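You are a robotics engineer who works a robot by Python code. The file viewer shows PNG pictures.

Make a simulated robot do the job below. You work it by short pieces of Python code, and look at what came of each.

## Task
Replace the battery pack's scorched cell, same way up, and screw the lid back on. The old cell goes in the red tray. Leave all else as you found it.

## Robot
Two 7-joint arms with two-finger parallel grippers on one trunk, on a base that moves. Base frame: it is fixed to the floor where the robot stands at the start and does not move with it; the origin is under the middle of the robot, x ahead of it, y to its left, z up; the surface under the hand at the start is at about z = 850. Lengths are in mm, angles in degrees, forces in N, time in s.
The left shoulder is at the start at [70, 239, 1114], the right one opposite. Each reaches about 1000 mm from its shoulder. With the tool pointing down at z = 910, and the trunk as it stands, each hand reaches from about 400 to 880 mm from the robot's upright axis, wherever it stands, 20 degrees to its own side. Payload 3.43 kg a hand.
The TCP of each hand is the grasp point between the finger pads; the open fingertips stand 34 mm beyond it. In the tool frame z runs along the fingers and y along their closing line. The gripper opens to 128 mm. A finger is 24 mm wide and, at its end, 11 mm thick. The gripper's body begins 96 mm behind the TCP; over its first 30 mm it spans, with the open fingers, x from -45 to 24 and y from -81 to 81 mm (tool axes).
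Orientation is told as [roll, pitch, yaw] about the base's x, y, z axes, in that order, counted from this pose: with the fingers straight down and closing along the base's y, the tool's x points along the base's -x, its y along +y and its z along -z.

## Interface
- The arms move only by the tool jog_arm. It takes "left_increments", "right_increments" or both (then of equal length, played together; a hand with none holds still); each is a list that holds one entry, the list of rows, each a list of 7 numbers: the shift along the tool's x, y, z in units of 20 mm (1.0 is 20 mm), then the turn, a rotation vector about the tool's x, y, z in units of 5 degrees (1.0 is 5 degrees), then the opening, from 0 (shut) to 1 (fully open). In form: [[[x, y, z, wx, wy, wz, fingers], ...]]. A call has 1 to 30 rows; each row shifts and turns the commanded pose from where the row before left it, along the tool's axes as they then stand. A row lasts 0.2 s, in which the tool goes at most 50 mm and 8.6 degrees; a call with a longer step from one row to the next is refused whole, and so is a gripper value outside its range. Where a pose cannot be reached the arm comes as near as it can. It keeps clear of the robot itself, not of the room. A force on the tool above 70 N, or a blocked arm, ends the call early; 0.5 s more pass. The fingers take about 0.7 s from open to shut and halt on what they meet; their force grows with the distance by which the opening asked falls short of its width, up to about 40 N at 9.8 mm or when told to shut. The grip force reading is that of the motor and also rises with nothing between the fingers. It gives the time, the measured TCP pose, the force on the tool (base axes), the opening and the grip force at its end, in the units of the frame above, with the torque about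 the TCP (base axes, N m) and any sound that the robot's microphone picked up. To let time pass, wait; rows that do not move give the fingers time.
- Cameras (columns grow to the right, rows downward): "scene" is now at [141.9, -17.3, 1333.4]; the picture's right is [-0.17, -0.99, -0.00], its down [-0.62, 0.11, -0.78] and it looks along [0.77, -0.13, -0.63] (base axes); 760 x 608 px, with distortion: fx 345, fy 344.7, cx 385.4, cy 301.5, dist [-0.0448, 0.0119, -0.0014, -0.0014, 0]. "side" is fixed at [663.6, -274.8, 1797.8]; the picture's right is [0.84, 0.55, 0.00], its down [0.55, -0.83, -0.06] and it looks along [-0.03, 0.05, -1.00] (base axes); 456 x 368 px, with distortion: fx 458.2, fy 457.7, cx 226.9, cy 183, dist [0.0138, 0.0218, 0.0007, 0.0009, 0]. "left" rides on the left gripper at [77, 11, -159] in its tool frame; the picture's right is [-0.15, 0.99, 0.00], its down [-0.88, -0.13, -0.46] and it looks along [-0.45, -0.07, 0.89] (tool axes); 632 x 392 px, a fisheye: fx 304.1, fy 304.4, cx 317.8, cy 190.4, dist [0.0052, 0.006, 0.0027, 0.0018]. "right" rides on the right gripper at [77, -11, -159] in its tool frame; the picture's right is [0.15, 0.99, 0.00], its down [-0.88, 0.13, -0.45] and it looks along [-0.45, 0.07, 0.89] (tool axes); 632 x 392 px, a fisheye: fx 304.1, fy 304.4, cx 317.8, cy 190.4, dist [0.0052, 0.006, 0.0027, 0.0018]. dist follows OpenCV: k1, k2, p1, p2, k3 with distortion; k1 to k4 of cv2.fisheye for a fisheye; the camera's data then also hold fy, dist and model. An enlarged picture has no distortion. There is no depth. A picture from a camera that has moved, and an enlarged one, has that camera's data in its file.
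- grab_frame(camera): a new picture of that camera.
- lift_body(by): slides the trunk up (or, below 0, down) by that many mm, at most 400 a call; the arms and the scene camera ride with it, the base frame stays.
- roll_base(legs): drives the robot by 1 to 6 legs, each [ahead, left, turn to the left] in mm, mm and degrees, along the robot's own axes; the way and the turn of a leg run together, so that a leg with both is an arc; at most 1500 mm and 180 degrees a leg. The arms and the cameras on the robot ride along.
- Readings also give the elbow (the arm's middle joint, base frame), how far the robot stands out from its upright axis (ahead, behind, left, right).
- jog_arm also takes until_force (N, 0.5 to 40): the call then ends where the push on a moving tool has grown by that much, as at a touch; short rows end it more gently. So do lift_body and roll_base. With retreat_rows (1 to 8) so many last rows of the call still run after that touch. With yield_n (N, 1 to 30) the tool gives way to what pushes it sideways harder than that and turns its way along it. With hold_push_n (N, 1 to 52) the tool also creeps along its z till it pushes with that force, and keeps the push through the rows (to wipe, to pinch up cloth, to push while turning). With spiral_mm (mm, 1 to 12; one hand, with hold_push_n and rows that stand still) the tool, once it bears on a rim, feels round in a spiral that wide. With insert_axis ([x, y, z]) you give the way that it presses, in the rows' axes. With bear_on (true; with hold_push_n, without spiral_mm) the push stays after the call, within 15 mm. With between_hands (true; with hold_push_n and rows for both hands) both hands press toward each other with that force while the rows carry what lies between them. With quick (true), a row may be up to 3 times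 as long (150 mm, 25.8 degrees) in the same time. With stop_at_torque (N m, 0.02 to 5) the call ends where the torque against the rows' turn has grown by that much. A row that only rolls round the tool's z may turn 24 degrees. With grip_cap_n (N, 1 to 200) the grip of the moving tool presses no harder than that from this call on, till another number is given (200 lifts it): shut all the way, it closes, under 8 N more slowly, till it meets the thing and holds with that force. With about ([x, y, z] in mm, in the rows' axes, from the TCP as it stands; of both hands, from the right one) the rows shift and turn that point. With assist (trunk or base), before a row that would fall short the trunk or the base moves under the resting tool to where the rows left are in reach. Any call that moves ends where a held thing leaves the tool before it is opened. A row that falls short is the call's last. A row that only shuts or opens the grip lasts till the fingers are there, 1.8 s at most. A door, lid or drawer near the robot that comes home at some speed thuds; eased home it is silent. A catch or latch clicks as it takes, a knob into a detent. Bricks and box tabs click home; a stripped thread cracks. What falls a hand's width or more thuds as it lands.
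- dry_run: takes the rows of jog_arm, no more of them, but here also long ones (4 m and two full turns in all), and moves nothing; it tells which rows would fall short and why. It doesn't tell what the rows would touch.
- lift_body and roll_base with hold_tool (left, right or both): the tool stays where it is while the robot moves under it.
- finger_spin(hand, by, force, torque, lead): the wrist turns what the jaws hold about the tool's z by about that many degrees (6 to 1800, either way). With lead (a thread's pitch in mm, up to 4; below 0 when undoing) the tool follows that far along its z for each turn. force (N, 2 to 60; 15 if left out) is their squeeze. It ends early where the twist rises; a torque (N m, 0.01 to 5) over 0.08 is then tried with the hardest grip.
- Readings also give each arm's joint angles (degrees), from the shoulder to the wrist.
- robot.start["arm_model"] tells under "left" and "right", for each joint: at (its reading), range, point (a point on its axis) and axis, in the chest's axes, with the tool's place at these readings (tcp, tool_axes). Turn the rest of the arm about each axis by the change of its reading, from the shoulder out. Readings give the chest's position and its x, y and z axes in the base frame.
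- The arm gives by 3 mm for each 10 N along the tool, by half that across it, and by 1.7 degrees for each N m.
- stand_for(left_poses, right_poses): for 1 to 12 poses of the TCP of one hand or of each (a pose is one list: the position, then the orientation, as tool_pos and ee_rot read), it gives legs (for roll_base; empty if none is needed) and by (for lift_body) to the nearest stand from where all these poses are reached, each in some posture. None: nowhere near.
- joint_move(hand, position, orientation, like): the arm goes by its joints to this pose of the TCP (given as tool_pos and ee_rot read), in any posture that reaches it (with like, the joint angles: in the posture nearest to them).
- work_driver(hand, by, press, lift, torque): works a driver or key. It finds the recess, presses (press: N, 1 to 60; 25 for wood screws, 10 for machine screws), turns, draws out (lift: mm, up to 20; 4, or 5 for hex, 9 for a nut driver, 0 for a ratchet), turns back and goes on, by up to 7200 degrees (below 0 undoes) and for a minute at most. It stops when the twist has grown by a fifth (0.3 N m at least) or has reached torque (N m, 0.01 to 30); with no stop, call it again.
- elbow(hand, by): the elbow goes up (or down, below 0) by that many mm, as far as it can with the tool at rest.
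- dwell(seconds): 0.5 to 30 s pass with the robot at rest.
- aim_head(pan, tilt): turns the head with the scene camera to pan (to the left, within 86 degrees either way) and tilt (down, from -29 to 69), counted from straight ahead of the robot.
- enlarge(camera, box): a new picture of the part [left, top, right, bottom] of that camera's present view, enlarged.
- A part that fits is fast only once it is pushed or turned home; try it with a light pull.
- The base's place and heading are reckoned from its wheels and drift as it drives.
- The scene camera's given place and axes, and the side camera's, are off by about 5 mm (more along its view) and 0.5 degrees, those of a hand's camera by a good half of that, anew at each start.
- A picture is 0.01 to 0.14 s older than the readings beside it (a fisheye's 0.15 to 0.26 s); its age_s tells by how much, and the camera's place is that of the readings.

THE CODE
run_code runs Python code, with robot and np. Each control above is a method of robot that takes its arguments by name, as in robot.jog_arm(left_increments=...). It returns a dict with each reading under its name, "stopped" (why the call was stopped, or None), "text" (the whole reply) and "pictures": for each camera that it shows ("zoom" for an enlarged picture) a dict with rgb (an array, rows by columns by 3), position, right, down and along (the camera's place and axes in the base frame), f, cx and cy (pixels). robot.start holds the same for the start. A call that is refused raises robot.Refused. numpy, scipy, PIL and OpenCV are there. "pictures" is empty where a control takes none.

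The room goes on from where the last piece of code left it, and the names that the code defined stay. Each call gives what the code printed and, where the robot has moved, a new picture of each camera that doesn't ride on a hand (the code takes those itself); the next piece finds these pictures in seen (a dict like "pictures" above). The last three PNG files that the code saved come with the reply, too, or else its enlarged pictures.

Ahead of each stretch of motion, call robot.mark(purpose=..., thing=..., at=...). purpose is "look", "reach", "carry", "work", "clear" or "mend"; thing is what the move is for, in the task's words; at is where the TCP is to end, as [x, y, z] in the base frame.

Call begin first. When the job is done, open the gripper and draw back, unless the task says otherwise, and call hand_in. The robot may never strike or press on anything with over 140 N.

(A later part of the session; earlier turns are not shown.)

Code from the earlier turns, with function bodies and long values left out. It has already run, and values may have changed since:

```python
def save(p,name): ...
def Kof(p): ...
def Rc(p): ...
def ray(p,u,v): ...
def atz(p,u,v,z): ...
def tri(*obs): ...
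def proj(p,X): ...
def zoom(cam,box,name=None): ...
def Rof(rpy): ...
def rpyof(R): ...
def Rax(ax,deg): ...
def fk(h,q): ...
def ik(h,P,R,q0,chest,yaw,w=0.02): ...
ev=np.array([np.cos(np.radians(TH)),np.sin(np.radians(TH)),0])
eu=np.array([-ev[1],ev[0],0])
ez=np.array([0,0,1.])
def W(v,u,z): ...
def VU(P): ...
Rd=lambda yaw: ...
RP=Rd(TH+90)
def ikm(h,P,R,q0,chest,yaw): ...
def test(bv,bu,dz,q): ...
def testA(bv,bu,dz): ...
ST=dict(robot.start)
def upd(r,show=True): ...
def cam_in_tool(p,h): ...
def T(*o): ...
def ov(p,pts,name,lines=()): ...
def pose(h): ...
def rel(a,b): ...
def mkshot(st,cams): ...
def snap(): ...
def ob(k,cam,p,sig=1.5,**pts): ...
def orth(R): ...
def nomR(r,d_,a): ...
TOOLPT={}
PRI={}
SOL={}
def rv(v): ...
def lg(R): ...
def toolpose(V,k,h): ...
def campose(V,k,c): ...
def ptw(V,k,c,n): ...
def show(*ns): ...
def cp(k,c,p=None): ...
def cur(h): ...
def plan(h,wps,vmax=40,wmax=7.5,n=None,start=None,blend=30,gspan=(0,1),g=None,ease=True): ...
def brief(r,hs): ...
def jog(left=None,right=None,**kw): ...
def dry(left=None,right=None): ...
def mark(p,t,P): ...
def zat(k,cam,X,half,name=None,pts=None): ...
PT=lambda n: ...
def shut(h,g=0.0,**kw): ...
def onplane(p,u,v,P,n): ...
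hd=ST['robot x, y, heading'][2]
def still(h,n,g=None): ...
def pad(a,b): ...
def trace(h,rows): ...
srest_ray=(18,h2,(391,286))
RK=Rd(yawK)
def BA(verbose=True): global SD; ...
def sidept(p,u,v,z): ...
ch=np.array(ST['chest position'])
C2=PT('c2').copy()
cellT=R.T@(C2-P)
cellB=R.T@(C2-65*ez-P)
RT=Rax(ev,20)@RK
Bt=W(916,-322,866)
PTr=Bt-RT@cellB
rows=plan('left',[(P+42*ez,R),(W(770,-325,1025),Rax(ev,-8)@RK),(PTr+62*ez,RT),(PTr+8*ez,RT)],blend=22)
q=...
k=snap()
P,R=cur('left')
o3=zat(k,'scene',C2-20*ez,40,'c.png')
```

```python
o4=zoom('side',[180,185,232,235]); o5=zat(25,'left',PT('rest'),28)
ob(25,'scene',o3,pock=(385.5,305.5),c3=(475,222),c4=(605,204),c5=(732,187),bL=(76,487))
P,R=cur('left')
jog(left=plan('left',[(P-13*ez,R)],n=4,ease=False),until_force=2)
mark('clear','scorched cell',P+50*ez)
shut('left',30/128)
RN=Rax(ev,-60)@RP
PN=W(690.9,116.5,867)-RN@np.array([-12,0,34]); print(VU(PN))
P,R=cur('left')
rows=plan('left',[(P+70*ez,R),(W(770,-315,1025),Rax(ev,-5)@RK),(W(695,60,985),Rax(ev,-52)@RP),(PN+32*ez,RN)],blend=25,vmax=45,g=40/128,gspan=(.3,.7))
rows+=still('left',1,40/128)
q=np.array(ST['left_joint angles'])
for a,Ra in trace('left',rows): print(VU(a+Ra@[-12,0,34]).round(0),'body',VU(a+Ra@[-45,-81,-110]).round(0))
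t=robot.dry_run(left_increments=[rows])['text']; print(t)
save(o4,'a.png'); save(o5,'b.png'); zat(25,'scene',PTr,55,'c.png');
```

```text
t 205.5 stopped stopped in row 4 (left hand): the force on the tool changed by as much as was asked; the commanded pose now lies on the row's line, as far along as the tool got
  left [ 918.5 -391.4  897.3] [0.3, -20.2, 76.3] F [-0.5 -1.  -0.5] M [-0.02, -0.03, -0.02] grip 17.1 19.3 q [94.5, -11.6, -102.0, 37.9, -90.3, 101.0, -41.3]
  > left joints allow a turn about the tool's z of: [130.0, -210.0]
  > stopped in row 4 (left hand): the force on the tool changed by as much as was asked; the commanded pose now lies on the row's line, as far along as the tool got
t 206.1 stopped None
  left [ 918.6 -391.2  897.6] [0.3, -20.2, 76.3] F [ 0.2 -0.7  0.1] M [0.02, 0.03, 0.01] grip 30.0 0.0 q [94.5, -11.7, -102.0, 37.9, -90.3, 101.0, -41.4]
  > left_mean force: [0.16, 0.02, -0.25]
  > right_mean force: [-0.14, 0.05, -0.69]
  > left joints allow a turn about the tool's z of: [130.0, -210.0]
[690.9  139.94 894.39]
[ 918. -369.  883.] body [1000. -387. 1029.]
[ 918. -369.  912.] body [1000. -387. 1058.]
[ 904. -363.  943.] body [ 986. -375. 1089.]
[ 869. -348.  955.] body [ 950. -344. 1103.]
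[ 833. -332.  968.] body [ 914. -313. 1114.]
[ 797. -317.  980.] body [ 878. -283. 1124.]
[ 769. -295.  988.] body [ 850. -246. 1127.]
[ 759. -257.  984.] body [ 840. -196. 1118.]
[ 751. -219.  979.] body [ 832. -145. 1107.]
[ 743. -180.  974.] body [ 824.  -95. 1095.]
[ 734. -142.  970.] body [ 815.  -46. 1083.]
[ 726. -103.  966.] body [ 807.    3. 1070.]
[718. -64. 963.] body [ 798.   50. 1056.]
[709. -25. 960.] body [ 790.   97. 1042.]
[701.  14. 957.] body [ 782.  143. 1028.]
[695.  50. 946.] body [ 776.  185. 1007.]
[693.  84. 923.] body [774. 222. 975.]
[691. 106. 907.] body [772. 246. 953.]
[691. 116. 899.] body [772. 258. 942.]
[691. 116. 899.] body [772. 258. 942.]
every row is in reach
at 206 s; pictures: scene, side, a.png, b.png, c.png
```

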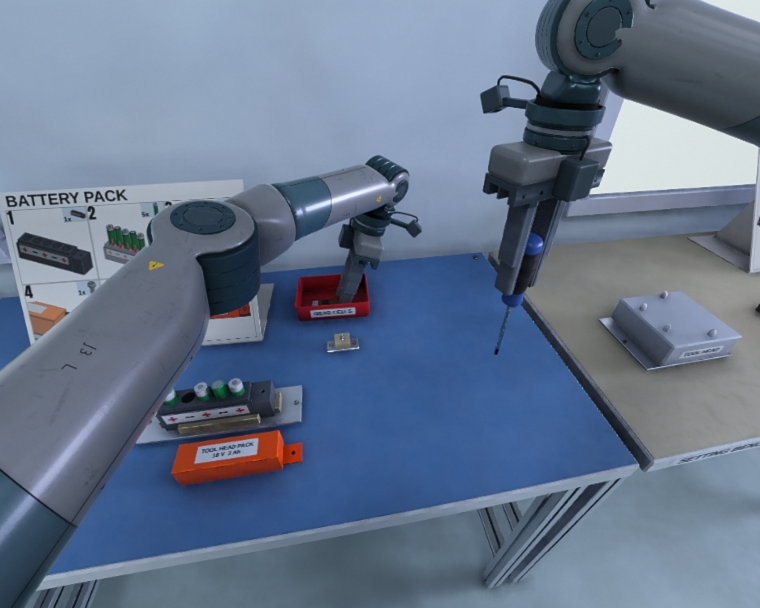

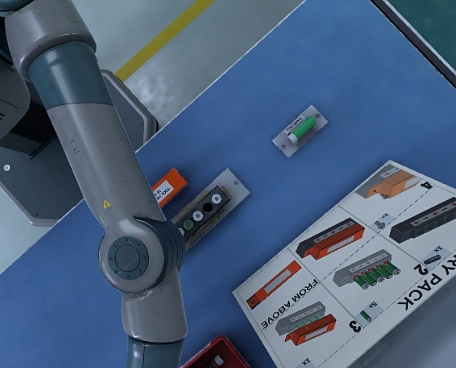

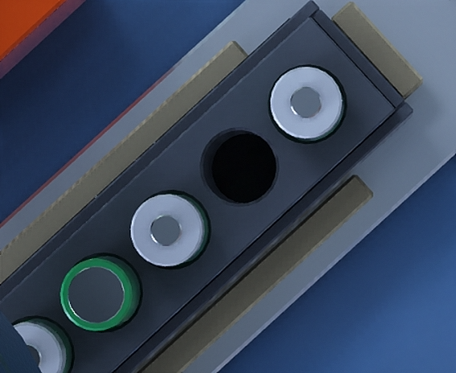

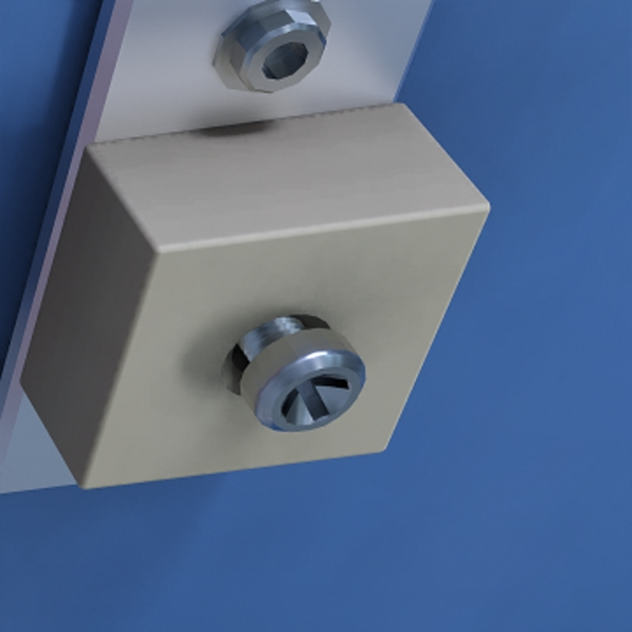

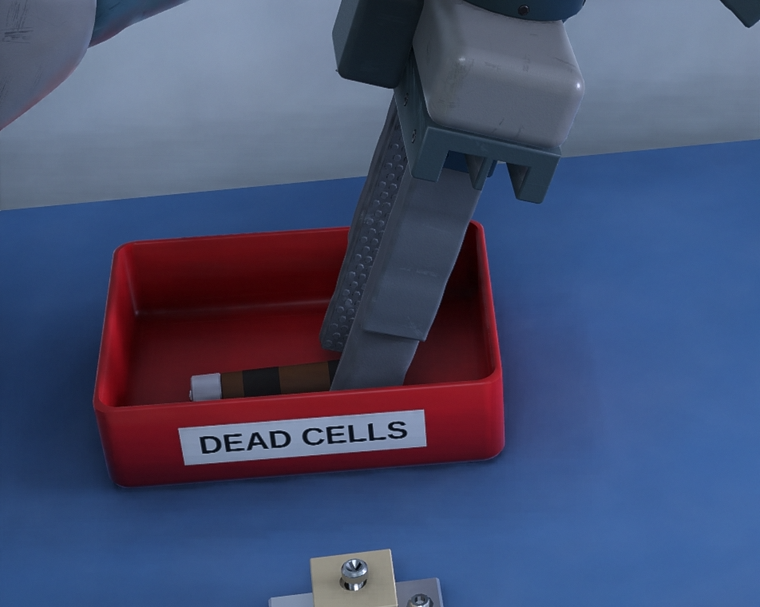

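```python
ob(25,'side',o4,pock=(240,166.5)); ob(25,'left',o5,sig=2.5,srest=(316,396),rest=(279,349)); ob(18,'scene',srest_ray[1],srest=srest_ray[2])
mark('reach','spare cell',PN); jog(left=rows)
k=snap(); P,R=cur('left'); print(k,VU(P),rpyof(R))
o1=zat(k,'left',W(691,110,872),75,'a.png',[PT('sbL'),PT('sbR'),W(690.9,141.8,872.1),PT('pr1'),PT('pr2')]); o2=zoom('scene',[0,370,100,460],'b.png'); o3=zoom('side',[262,80,360,165],'c.png')
```

```text
t 211.4 stopped None
  left [691.2 141.7 925.3] [-0.2, 60.1, 75.4] F [ 0.  -0.2  0.4] M [-0.01, -0.01, -0.01] grip 39.4 0.0 q [65.1, 80.7, -70.5, 78.6, -32.9, 89.0, -96.4]
  > left joints allow a turn about the tool's z of: [80.0, -270.0]
26 [691.11 141.32 924.23] [-0.14 60.12 75.58]
at 211 s; pictures: scene, side, a.png, b.png, c.png
```

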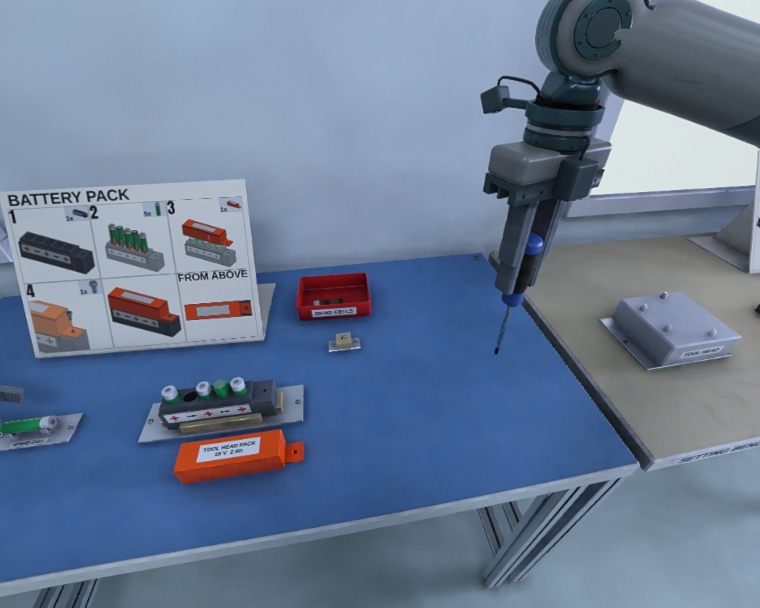

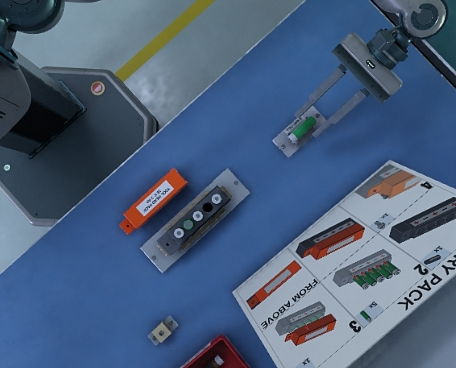

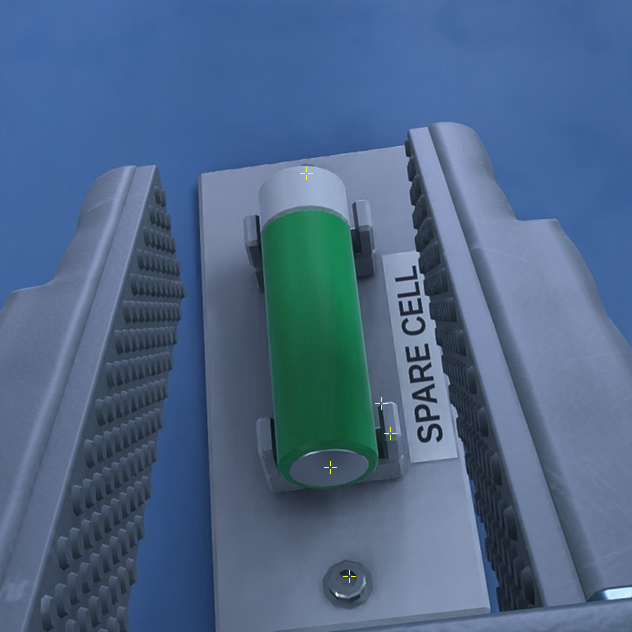

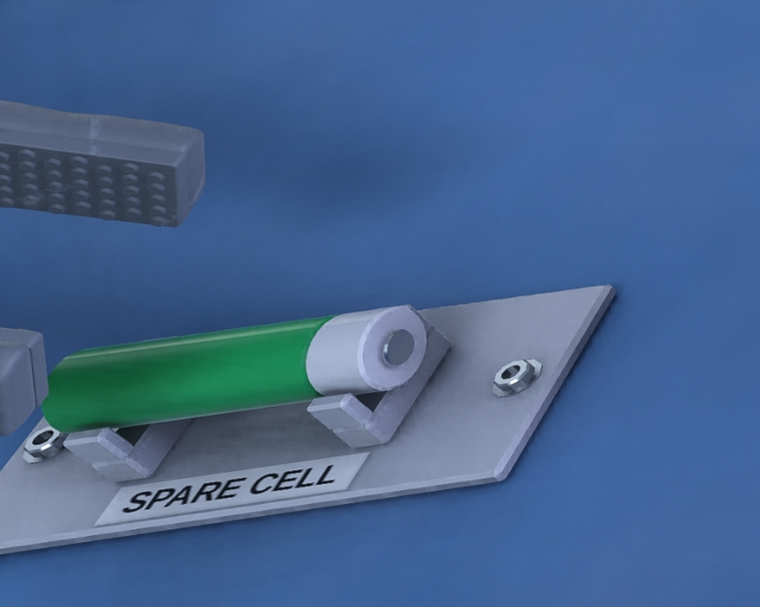

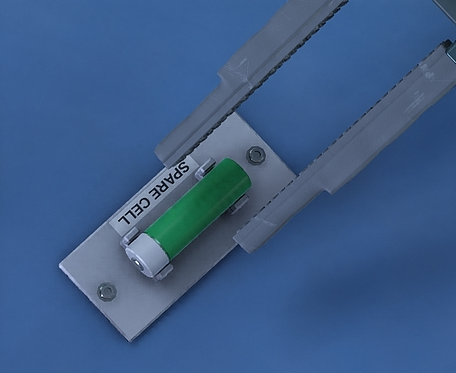

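```python
ob(26,'left',o1,sig=2,sbL=(348,574),pr1=(385,403),pr2=(391,435),pr3=(358,202))
ob(26,'scene',o2,sig=2,sbL=(41,437),sbR=(512,372),nub=(399,347))
BA(); show('sbL','pr1','pr2','nub','pock','srest')
ME=atz(cp(26,'left',o1),328,468,PT('nub')[2]); print('minus end',VU(ME))
Pl,Rl=toolpose(SOL,26,'left')
PN=W((VU(ME)[0]*2+VU(PT('nub'))[0])/3,VU(PT('pr1'))[1]-13.2,PT('nub')[2]-5.2)-RN@np.array([-12,0,34]); print(VU(PN),VU(Pl))
jog(left=plan('left',[(PN,RN)],start=(Pl,Rl),n=4,g=33/128)+still('left',1,33/128))
k=snap(); P,R=cur('left'); print(k,VU(P),rpyof(R),'corner',VU(P+R@[-12,0,34]))
o1=zat(k,'left',W(691,120,872),70,'a.png',[PT('sbL'),ME,PT('pr1'),PT('pr2')]); o2=zoom('scene',[0,385,85,460],'b.png')
```

```text
cost 329.1 n obs 306 bad [(('t', 18, 'left'), 4.8)]
sbL [690.3 156.8 858.5] [0.7 0.8 1.1]
pr1 [680.  129.8 871.7] [0.7 0.8 1. ]
pr2 [679.6 136.7 872.1] [0.7 0.8 1. ]
nub [690.8  77.  872.2] [0.7 0.7 1. ]
pock [ 679.7 -136.5  903.7] [0.6 0.5 1. ]
srest [ 800.1 -371.4  877.3] [0.6 1.  1.1]
minus end [691.47 141.86 872.22]
[691.26 140.01 894.41] [691.4  141.31 924.71]
t 212.8 stopped None
  left [692.  139.7 893.5] [-0.1, 60.2, 75.6] F [0.1 0.1 0.7] M [0.02, 0.01, 0.03] grip 32.3 0.0 q [64.9, 79.9, -75.0, 77.5, -31.9, 86.9, -100.4]
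  > left joints allow a turn about the tool's z of: [70.0, -280.0]
27 [691.9  139.83 893.11] [-0.17 60.18 75.56] corner [691.94 116.29 865.79]
at 213 s; pictures: scene, side, a.png, b.png
```

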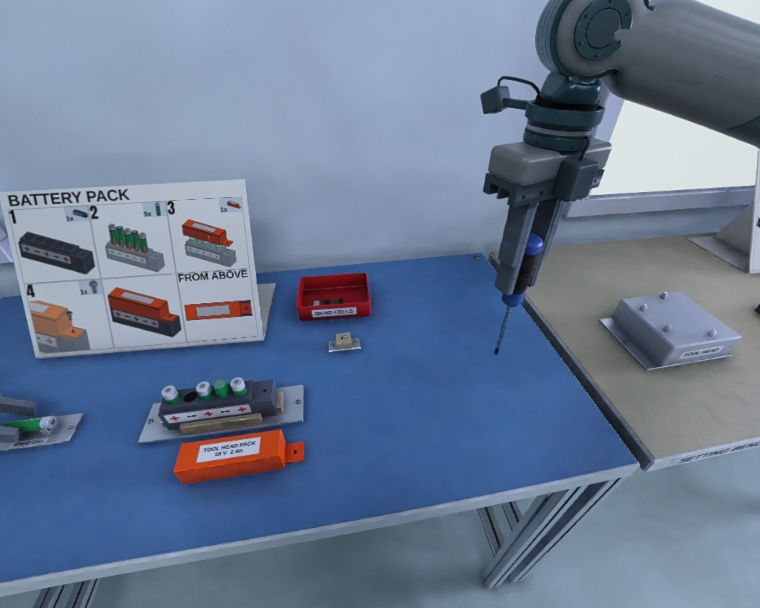

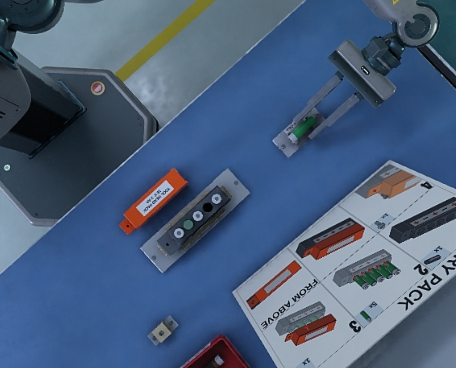

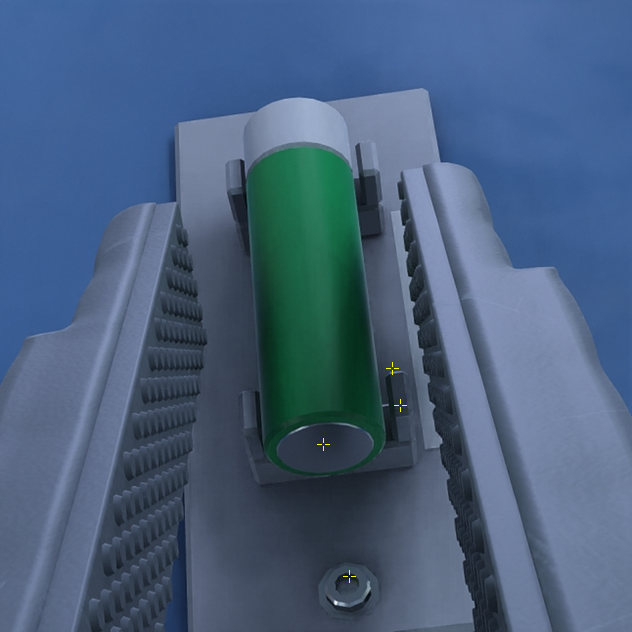

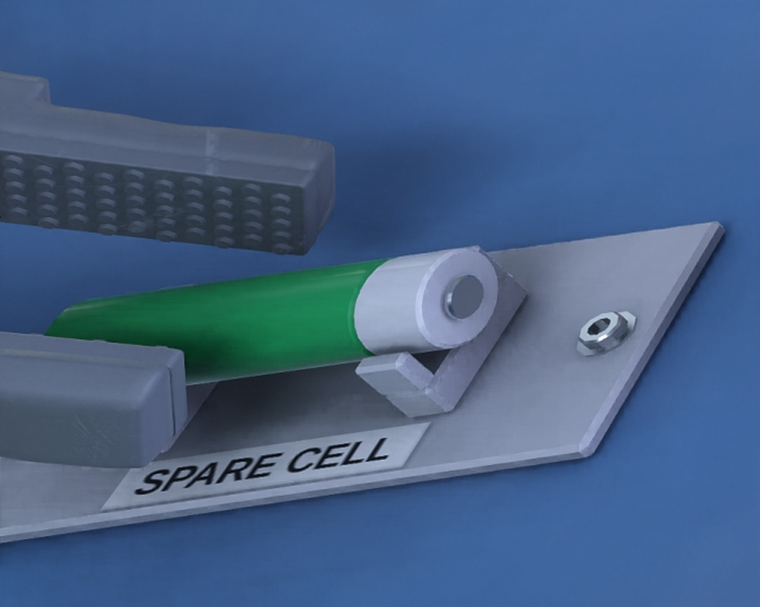

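```python
d_=R.T@(0.7*ez-0.7*ev)/20
r=jog(left=[[*d_,0,0,0,29/128],[0,0,0,0,0,0,0]],grip_cap_n=22)
k=snap(); P,R=cur('left'); print(k,VU(P),rpyof(R))
o1=zoom('left',[250,90,390,230],'a.png'); o2=zoom('scene',[0,385,85,460],'b.png')
nT=R.T@(ME-P); nB=R.T@(PT('nub')-P); print(nT,nB)
```

```text
t 214.1 stopped None
  left [690.5 140.7 894.5] [0.2, 60.0, 75.9] F [-0.2 -1.2  0.5] M [0.0, 0.0, -0.04] grip 16.9 19.3 q [64.9, 79.9, -74.8, 77.5, -32.1, 87.1, -100.2]
  > left joints allow a turn about the tool's z of: [70.0, -280.0]
28 [690.84 140.64 894.59] [ 0.29 60.   75.96]
[-19.98  -0.69  10.12] [12.42 -0.04 66.25]
at 214 s; pictures: scene, side, a.png, b.png
```

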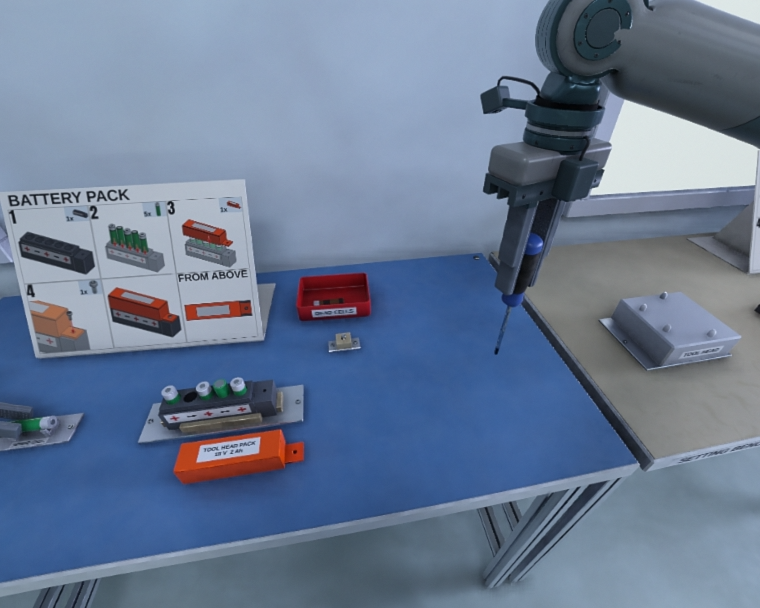

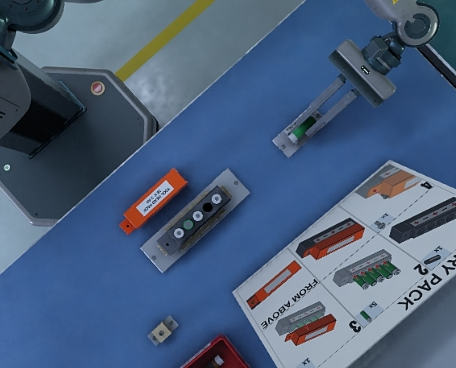

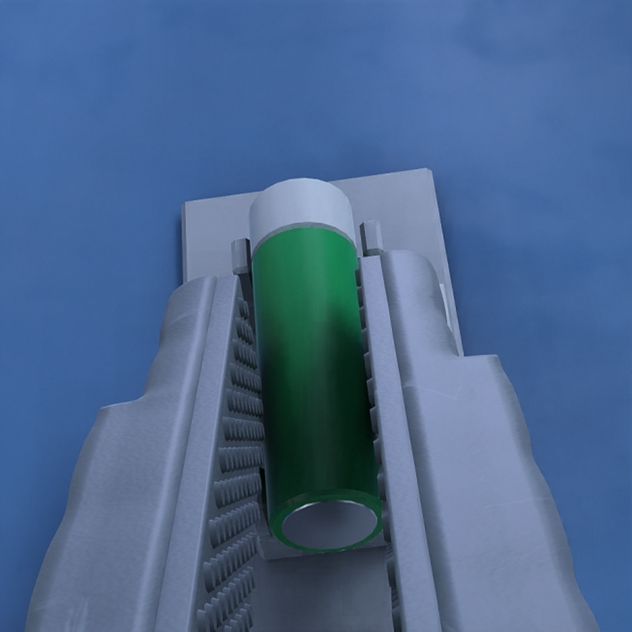

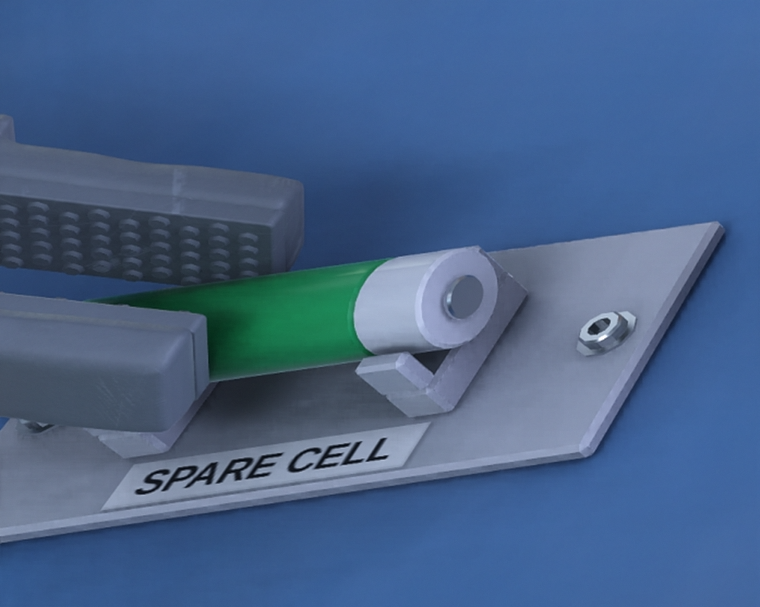

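```python
nT[1]=0; nB[1]=0
RI=Rax(ev,30)@RK
Bp=PT('pock').copy(); Bp[2]=933
Ppre=Bp-RI@nB; print(VU(Ppre))
rows=plan('left',[(P+35*ez,R),(Ppre+25*ez+8*eu,Rax(ev,27)@RK),(Ppre,RI)],blend=18,wmax=7)+still('left',1)
for a,Ra in trace('left',rows): print(VU(a+Ra@nB).round(0),VU(a+Ra@nT).round(0))
t=robot.dry_run(left_increments=[rows])['text']; print(t)
if 'every row' in t and all((a+Ra@nB)[2]>936 for a,Ra in trace('left',rows) if -130<VU(a+Ra@nB)[1]<-60):
    mark('carry','spare cell',Ppre-50*ez); jog(left=rows)
    k=snap(); P,R=cur('left'); print(k,VU(P),rpyof(R),VU(P+R@nB))
    pts=[P+R@nB,P+R@nT,PT('pock'),PT('c1'),PT('c3')]
    o1=zoom('left',[240,40,400,230]); ov(cp(k,'left',o1),pts,'a.png'); o2=zat(k,'scene',P+R@nB+10*ez,52,'b.png',pts); o3=zat(k,'right',P+R@nB+10*ez,30,'c.png',pts)
```

```text
[ 679.66 -158.82  996.59]
[691.  77. 886.] [691. 142. 886.]
[691.  73. 905.] [691. 138. 906.]
[690.  54. 907.] [690. 119. 916.]
[689.  35. 907.] [689.  98. 924.]
[688.  17. 908.] [688.  77. 932.]
[687.  -1. 910.] [687.  56. 941.]
[686. -18. 912.] [686.  35. 950.]
[685. -34. 915.] [685.  14. 959.]
[685. -50. 919.] [684.  -8. 969.]
[684. -66. 924.] [683. -30. 978.]
[683. -81. 930.] [683. -52. 988.]
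[682. -96. 937.] [682. -75. 998.]
[ 681. -111.  945.] [ 681.  -97. 1008.]
[ 680. -126.  953.] [ 680. -120. 1018.]
[ 680. -134.  945.] [ 680. -132. 1010.]
[ 680. -136.  933.] [ 680. -136.  998.]
[ 680. -136.  933.] [ 680. -136.  998.]
every row is in reach
at 214 s; pictures: scene, side
```

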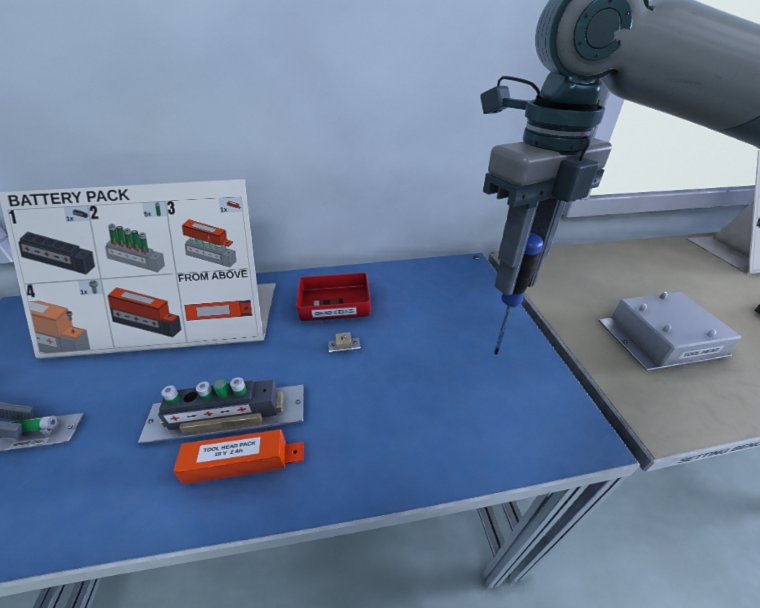

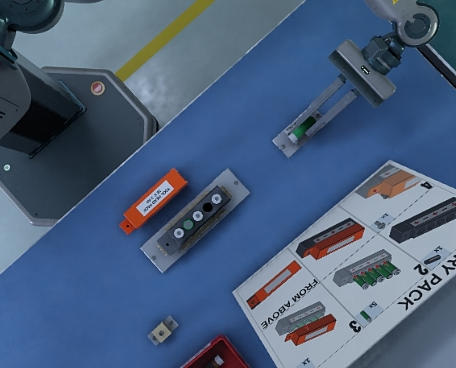

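```python
Rm=Rax(ev,2)@RK
rows=plan('left',[(P+35*ez,R),(W(683,-70,952)-Rm@nB,Rm),(Ppre+22*ez+8*eu,Rax(ev,27)@RK),(Ppre,RI)],blend=18,wmax=7)+still('left',1)
print([tuple(VU(a+Ra@nB)[1:].round(0).tolist()) for a,Ra in trace('left',rows)])
t=robot.dry_run(left_increments=[rows])['text']; print(t)
if 'every row' in t and all((a+Ra@nB)[2]>942 for a,Ra in trace('left',rows) if -130<VU(a+Ra@nB)[1]<-70):
    mark('carry','spare cell',Ppre-50*ez); jog(left=rows)
    k=snap(); P,R=cur('left'); print(k,VU(P),rpyof(R),VU(P+R@nB))
    pts=[P+R@nB,P+R@nT,PT('pock'),PT('c1'),PT('c3')]
    o1=zoom('left',[240,40,400,230]); ov(cp(k,'left',o1),pts,'a.png'); o2=zat(k,'scene',P+R@nB+10*ez,52,'b.png',pts); o3=zat(k,'right',P+R@nB+10*ez,30,'c.png',pts)
```

```text
[(77.0, 885.0), (73.0, 905.0), (56.0, 910.0), (37.0, 913.0), (20.0, 916.0), (3.0, 921.0), (-13.0, 925.0), (-29.0, 931.0), (-44.0, 938.0), (-58.0, 945.0), (-73.0, 951.0), (-90.0, 951.0), (-107.0, 952.0), (-125.0, 953.0), (-134.0, 945.0), (-136.0, 933.0), (-136.0, 933.0)]
every row is in reach
t 218.7 stopped None
  left [ 679.7 -160.3  997.6] [-0.2, -29.8, 75.9] F [-1.1  0.1 -1.1] M [-0.03, 0.0, 0.0] grip 16.8 19.4 q [121.1, 25.8, -113.4, 118.6, -72.2, 99.6, -6.0]
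  > left joints allow a turn about the tool's z of: [170.0, -190.0]
29 [ 679.15 -159.97  998.17] [ -0.3  -29.78  75.82] [ 679.45 -137.84  934.5 ]
at 219 s; pictures: scene, side, a.png, b.png, c.png
```

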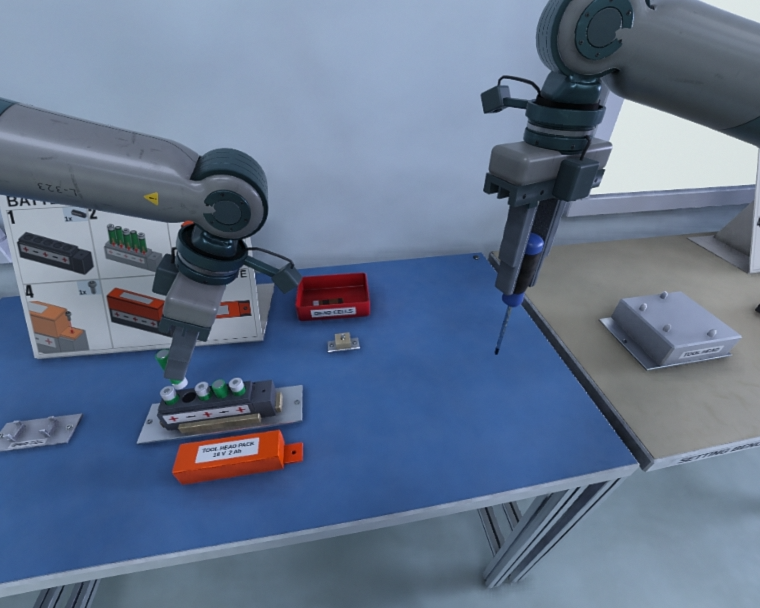

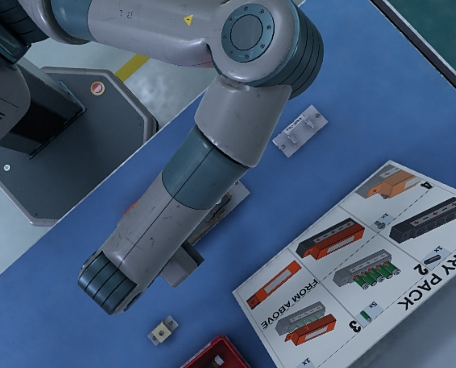

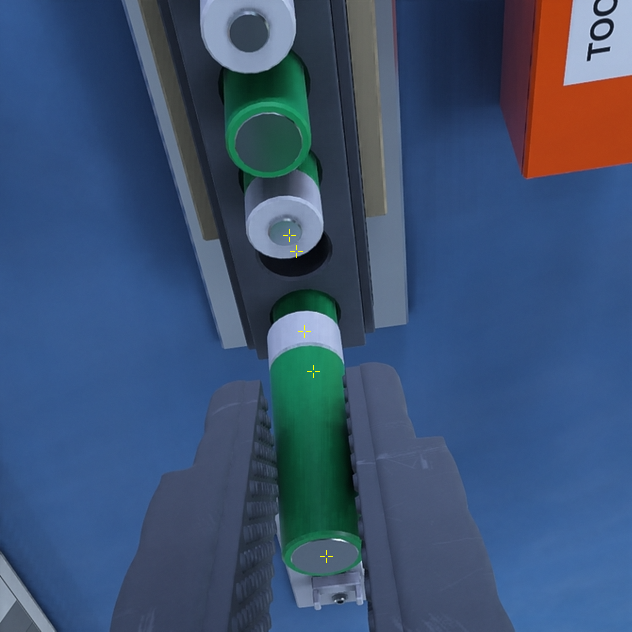

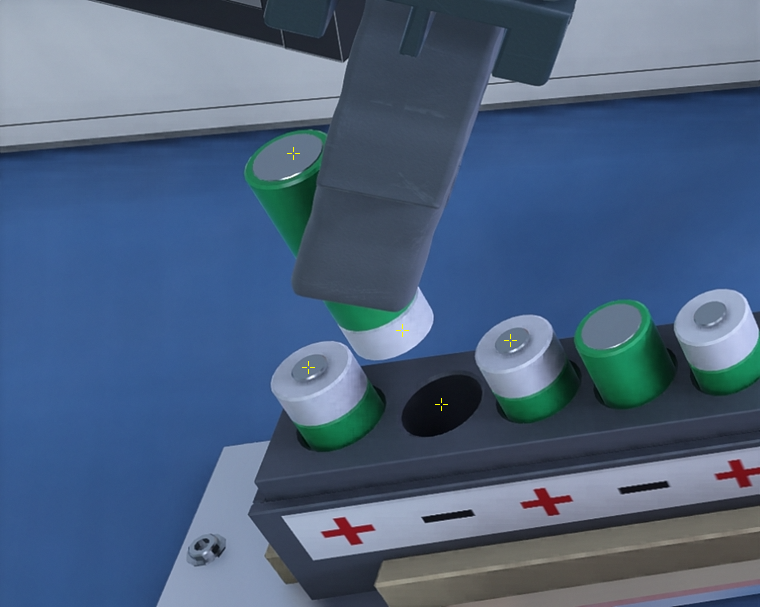

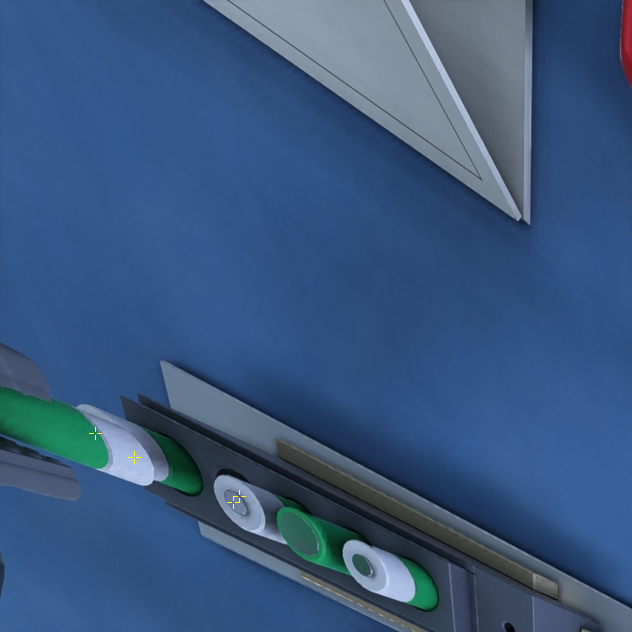

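```python
TOOLPT['Ntop']='left'; PRI['Ntop']=(nT.copy(),np.array([1.2,.5,1.2]))
ob(29,'left',o1,Ntop=(324.5,556),c3=(285,231),c4=(268,143),c5=(249,33))
ob(29,'scene',o2,Ntop=(288,156),c1=(309,366),c3=(513,338),c4=(610,325),c5=(711,313),pock=(442,405),bL=(203,545))
BA(); show('Ntop','pock'); Pl,Rl=toolpose(SOL,29,'left'); print(VU(Pl),rpyof(Rl))
def circ(C,a,r):
    a=a/np.linalg.norm(a); b=np.cross(a,[1,.1,0]); b/=np.linalg.norm(b); c=np.cross(a,b)
    return [C+r*(np.cos(t)*b+np.sin(t)*c) for t in np.linspace(0,2*np.pi,40)]
nax=(nB-nT)/np.linalg.norm(nB-nT); Tw=Pl+Rl@PT('Ntop'); aw=Rl@nax; print('axis',VU(aw),'top',VU(Tw),'bottom',VU(Tw+65*aw))
Ls=[circ(Tw+1*aw,aw,9.1),circ(Tw+52*aw,aw,9.1),circ(Tw+63.3*aw,aw,9.1),circ(PT('pock'),ez,10)]
ov(cp(29,'left',o1),[],'a.png',Ls); ov(cp(29,'scene',o2),[],'b.png',Ls)
```

```text
cost 338.2 n obs 317 bad [(('t', 18, 'left'), 4.8)]
Ntop [-20.7   0.   10.5] [0.4 0.3 0.8]
pock [ 679.8 -136.5  903.6] [0.5 0.5 0.9]
[ 678.63 -159.68  998.01] [ -0.3  -29.74  75.82]
axis [ 0. -0. -1.] top [ 678.62 -136.51  999.21] bottom [ 678.92 -136.8   934.21]
at 219 s; pictures: a.png, b.png
```

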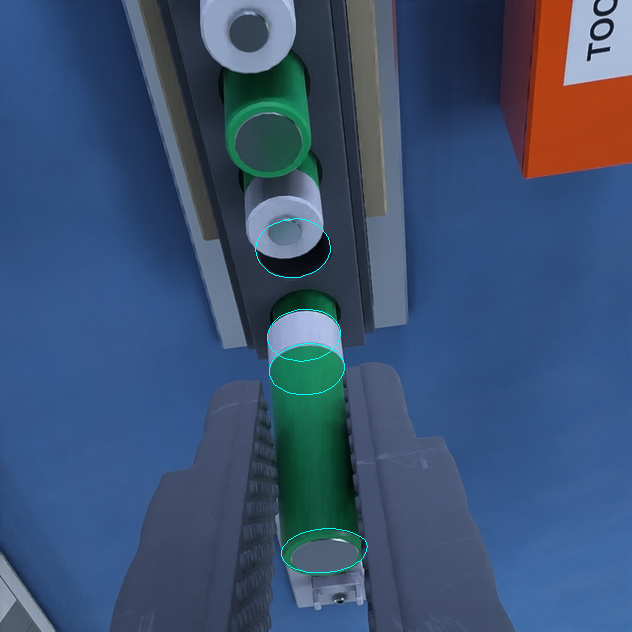

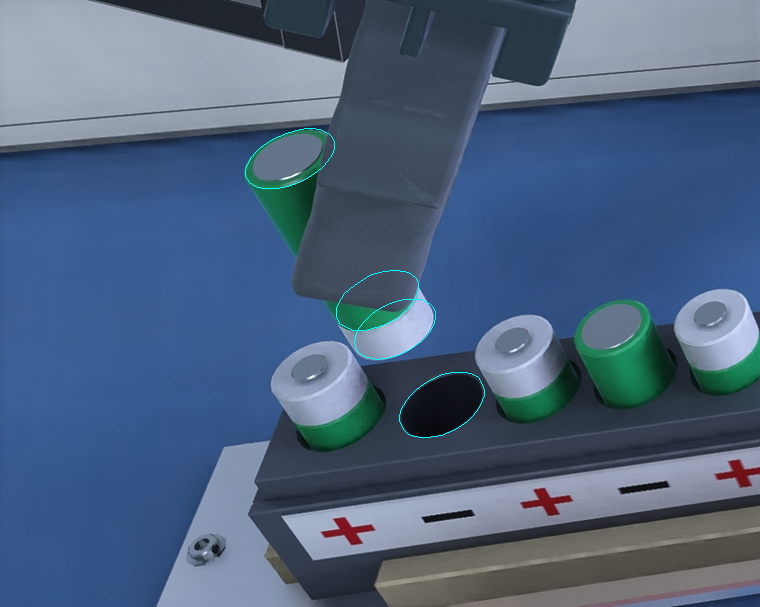

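```python
nB2=PT('Ntop')+65*nax+Rl.T@(0.4*eu)
Bp=PT('pock')+3*ez
jog(left=plan('left',[(Bp-RI@nB2,RI)],start=(Pl,Rl),n=4)+still('left',1))
k=snap(); P,R=cur('left'); print(k,VU(P),rpyof(R),VU(P+R@nB2))
o1=zoom('left',[255,70,385,225],'a.png'); o2=zat(k,'scene',P+R@nB+20*ez,48,'b.png')
```

```text
t 220.0 stopped None
  left [ 680.4 -160.1  969.3] [-0.3, -30.3, 75.9] F [ 0.2 -0.1 -0.4] M [-0.04, -0.02, 0.02] grip 16.8 19.2 q [118.4, 25.1, -114.7, 119.2, -74.9, 98.4, -4.2]
  > left joints allow a turn about the tool's z of: [170.0, -190.0]
30 [ 679.96 -160.65  969.99] [ -0.26 -30.33  75.93] [ 680.15 -136.72  906.43]
at 220 s; pictures: scene, side, a.png, b.png
```

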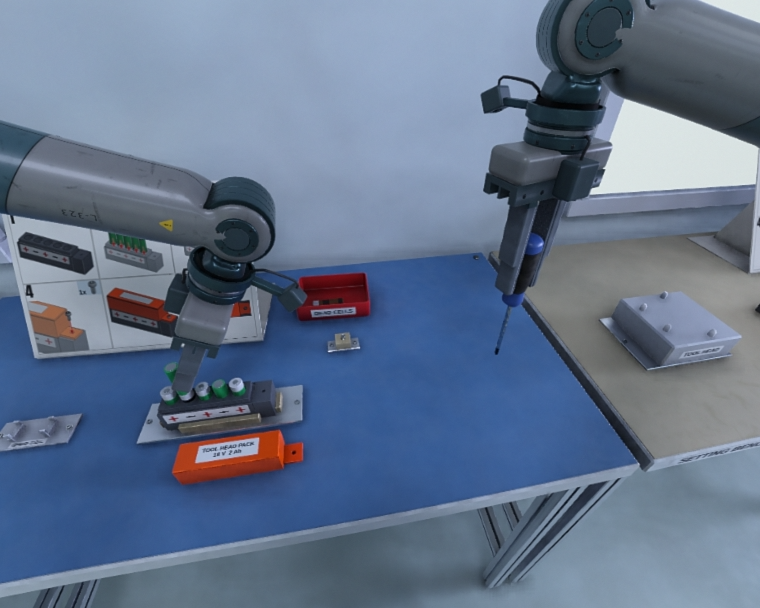

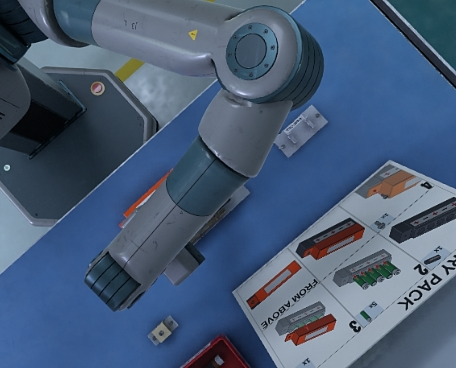

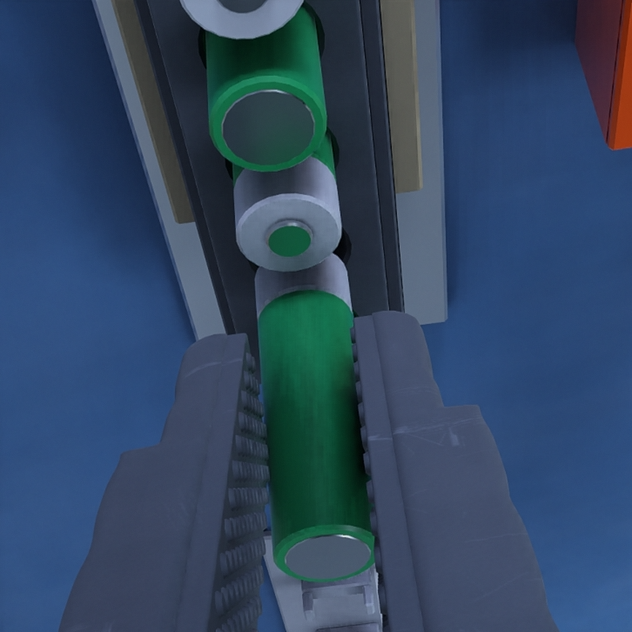

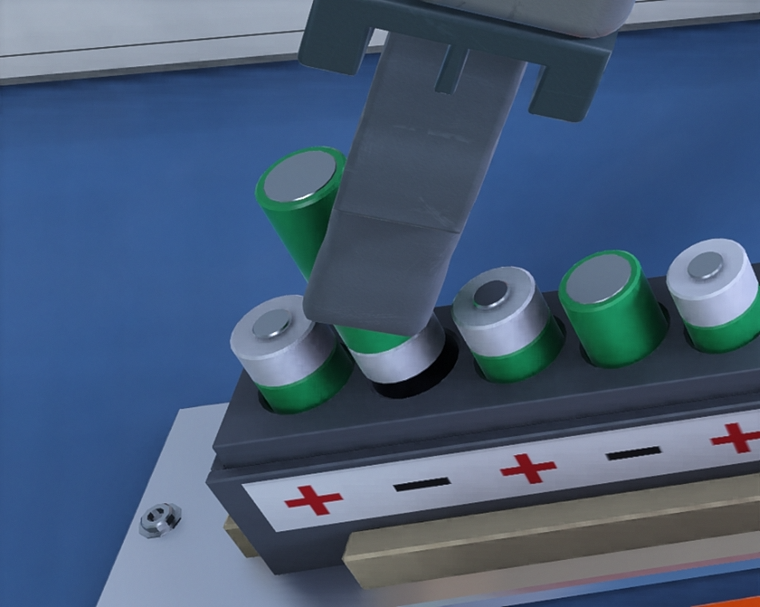

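```python
ob(30,'left',o1,Ntop=(328,556),c3=(289.5,240),c4=(268,128))
ob(30,'scene',o2,Ntop=(300,175.5),c1=(271,322),c3=(490.5,292.5),c4=(597,278),c5=(705,264),bL=(157,516))
BA(); Pl,Rl=toolpose(SOL,30,'left'); nB2=PT('Ntop')+65*nax+Rl.T@(0.4*eu)
e=Pl+Rl@nB2-PT('pock'); print('bottom-pocket',VU(e))
Tw=Pl+Rl@PT('Ntop'); aw=Rl@(nB2-PT('Ntop'))/65
Ls=[circ(Tw+1*aw,aw,9.1),circ(Tw+52*aw,aw,9.1),circ(Tw+63.3*aw,aw,9.1),circ(PT('pock'),ez,10)]
ov(cp(30,'scene',o2),[],'c.png',Ls)
print('finger corner',VU(Pl+Rl@[12,0,34]-PT('pock')))
if np.hypot(e[0],e[1])<2:
    e[2]=0
    rows=[[*(Rl.T@(-e-2*ez)/20),0,0,0,0]]+[[*(Rl.T@(-3*ez)/20),0,0,0,0]]*2+[[*(Rl.T@(-4.5*ez)/20),0,0,0,0]]*2
    mark('carry','spare cell',Pl-17*ez); r=jog(left=rows,until_force=4)
    k=snap(); P,R=cur('left'); print(k,VU(P),rpyof(R),VU(P+R@nB2))
    o1=zoom('left',[255,70,385,225],'a.png'); o2=zat(k,'scene',PT('pock')+20*ez,48,'b.png')
```

```text
cost 354.7 n obs 326 bad [(('t', 18, 'left'), 4.9)]
bottom-pocket [-0.04  1.3   4.49]
finger corner [ -0.02 -15.42  32.61]
t 221.5 stopped None
  left [ 680.  -162.3  953. ] [-0.3, -30.5, 76.5] F [-0.2  2.2  2.1] M [0.06, -0.02, -0.01] grip 16.9 19.9 q [116.6, 24.5, -115.4, 119.1, -76.2, 97.6, -2.9]
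  > left joints allow a turn about the tool's z of: [170.0, -180.0]
31 [ 679.92 -162.45  953.46] [ -0.2  -30.49  76.4 ] [ 679.74 -138.75  889.99]
at 222 s; pictures: scene, side, c.png, a.png, b.png
```

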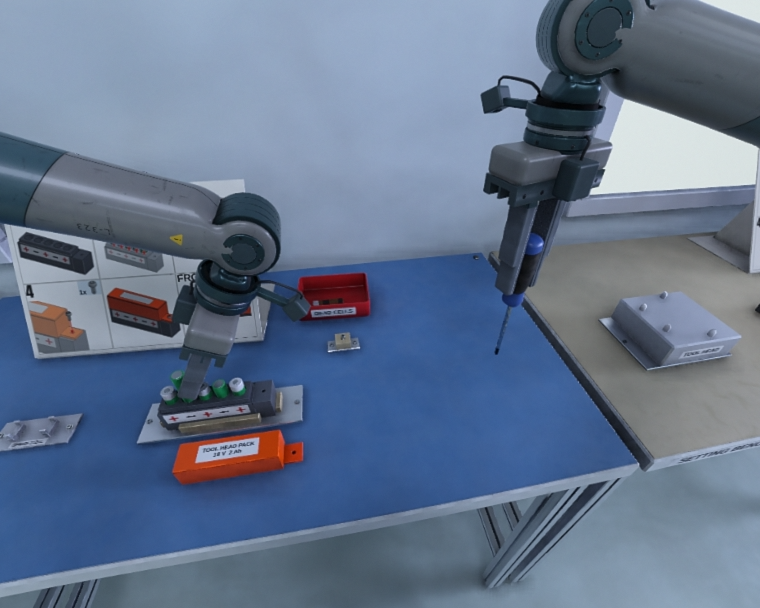

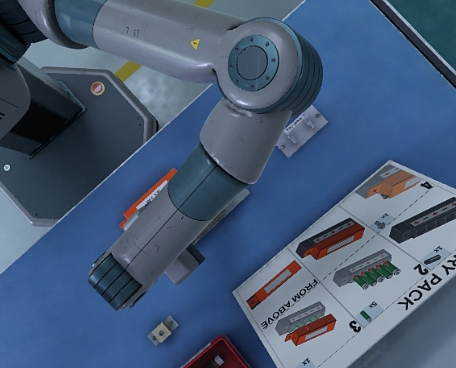

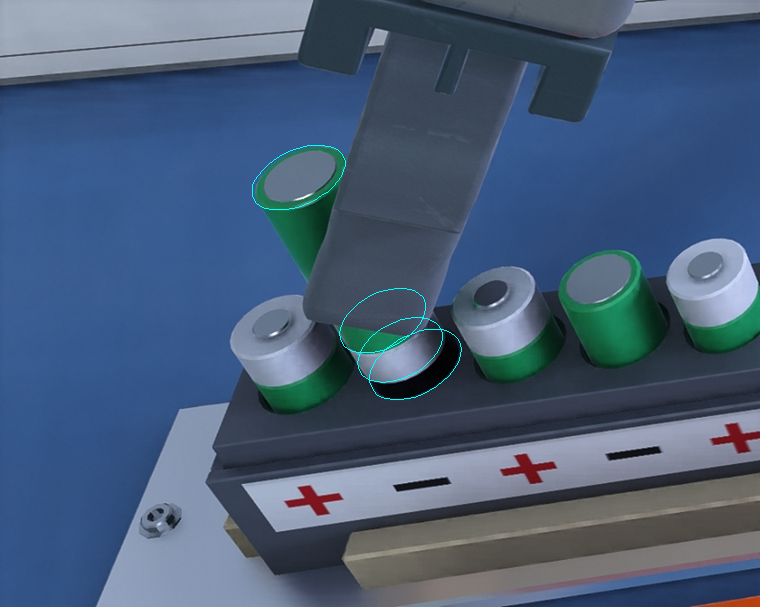

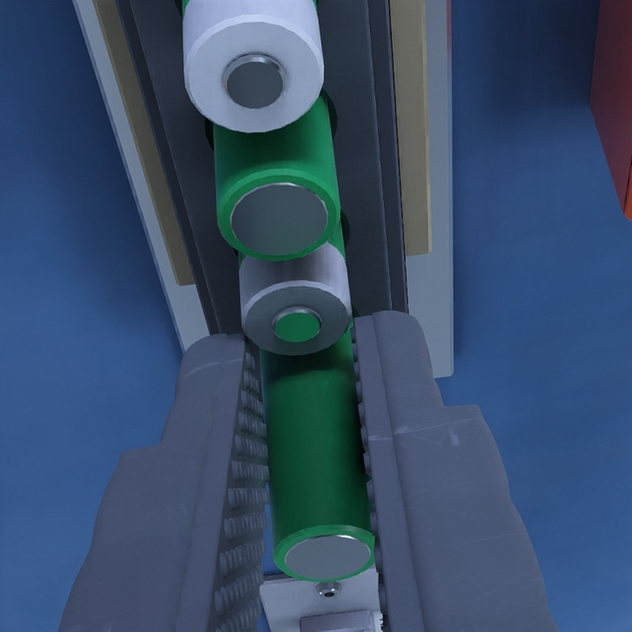

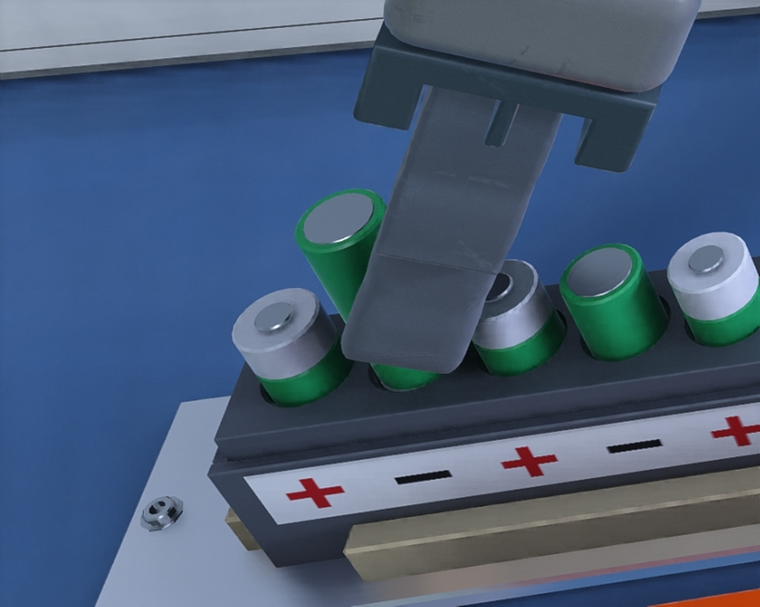

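```python
mark('clear','spare cell',P+1*eu)
jog(left=[[*(R.T@(1.0*eu-1*ez)/20),0,0,0,0],[0,0,0,0,0,0,22/128],[0,0,0,0,0,0,30/128]])
k=snap(); P,R=cur('left'); print(k,VU(P),rpyof(R))
o1=zoom('left',[255,70,385,225]); ov(cp(k,'left',o1),[PT('c%d'%i) for i in range(1,6)],'a.png'); o2=zat(k,'scene',PT('pock')+20*ez,48,'b.png')
```

```text
t 222.4 stopped None
  left [ 679.3 -161.   950.5] [0.1, -30.1, 76.3] F [-0.4 -0.3  0.5] M [0.0, -0.01, -0.01] grip 29.7 0.2 q [116.4, 24.9, -115.4, 119.2, -76.2, 97.4, -3.0]
  > left_mean force: [-0.16, 0.0, 0.13]
  > right_mean force: [0.27, -0.2, -0.77]
  > left joints allow a turn about the tool's z of: [170.0, -180.0]
32 [ 679.16 -161.67  951.41] [  0.06 -30.16  76.33]
at 222 s; pictures: scene, side, a.png, b.png
```

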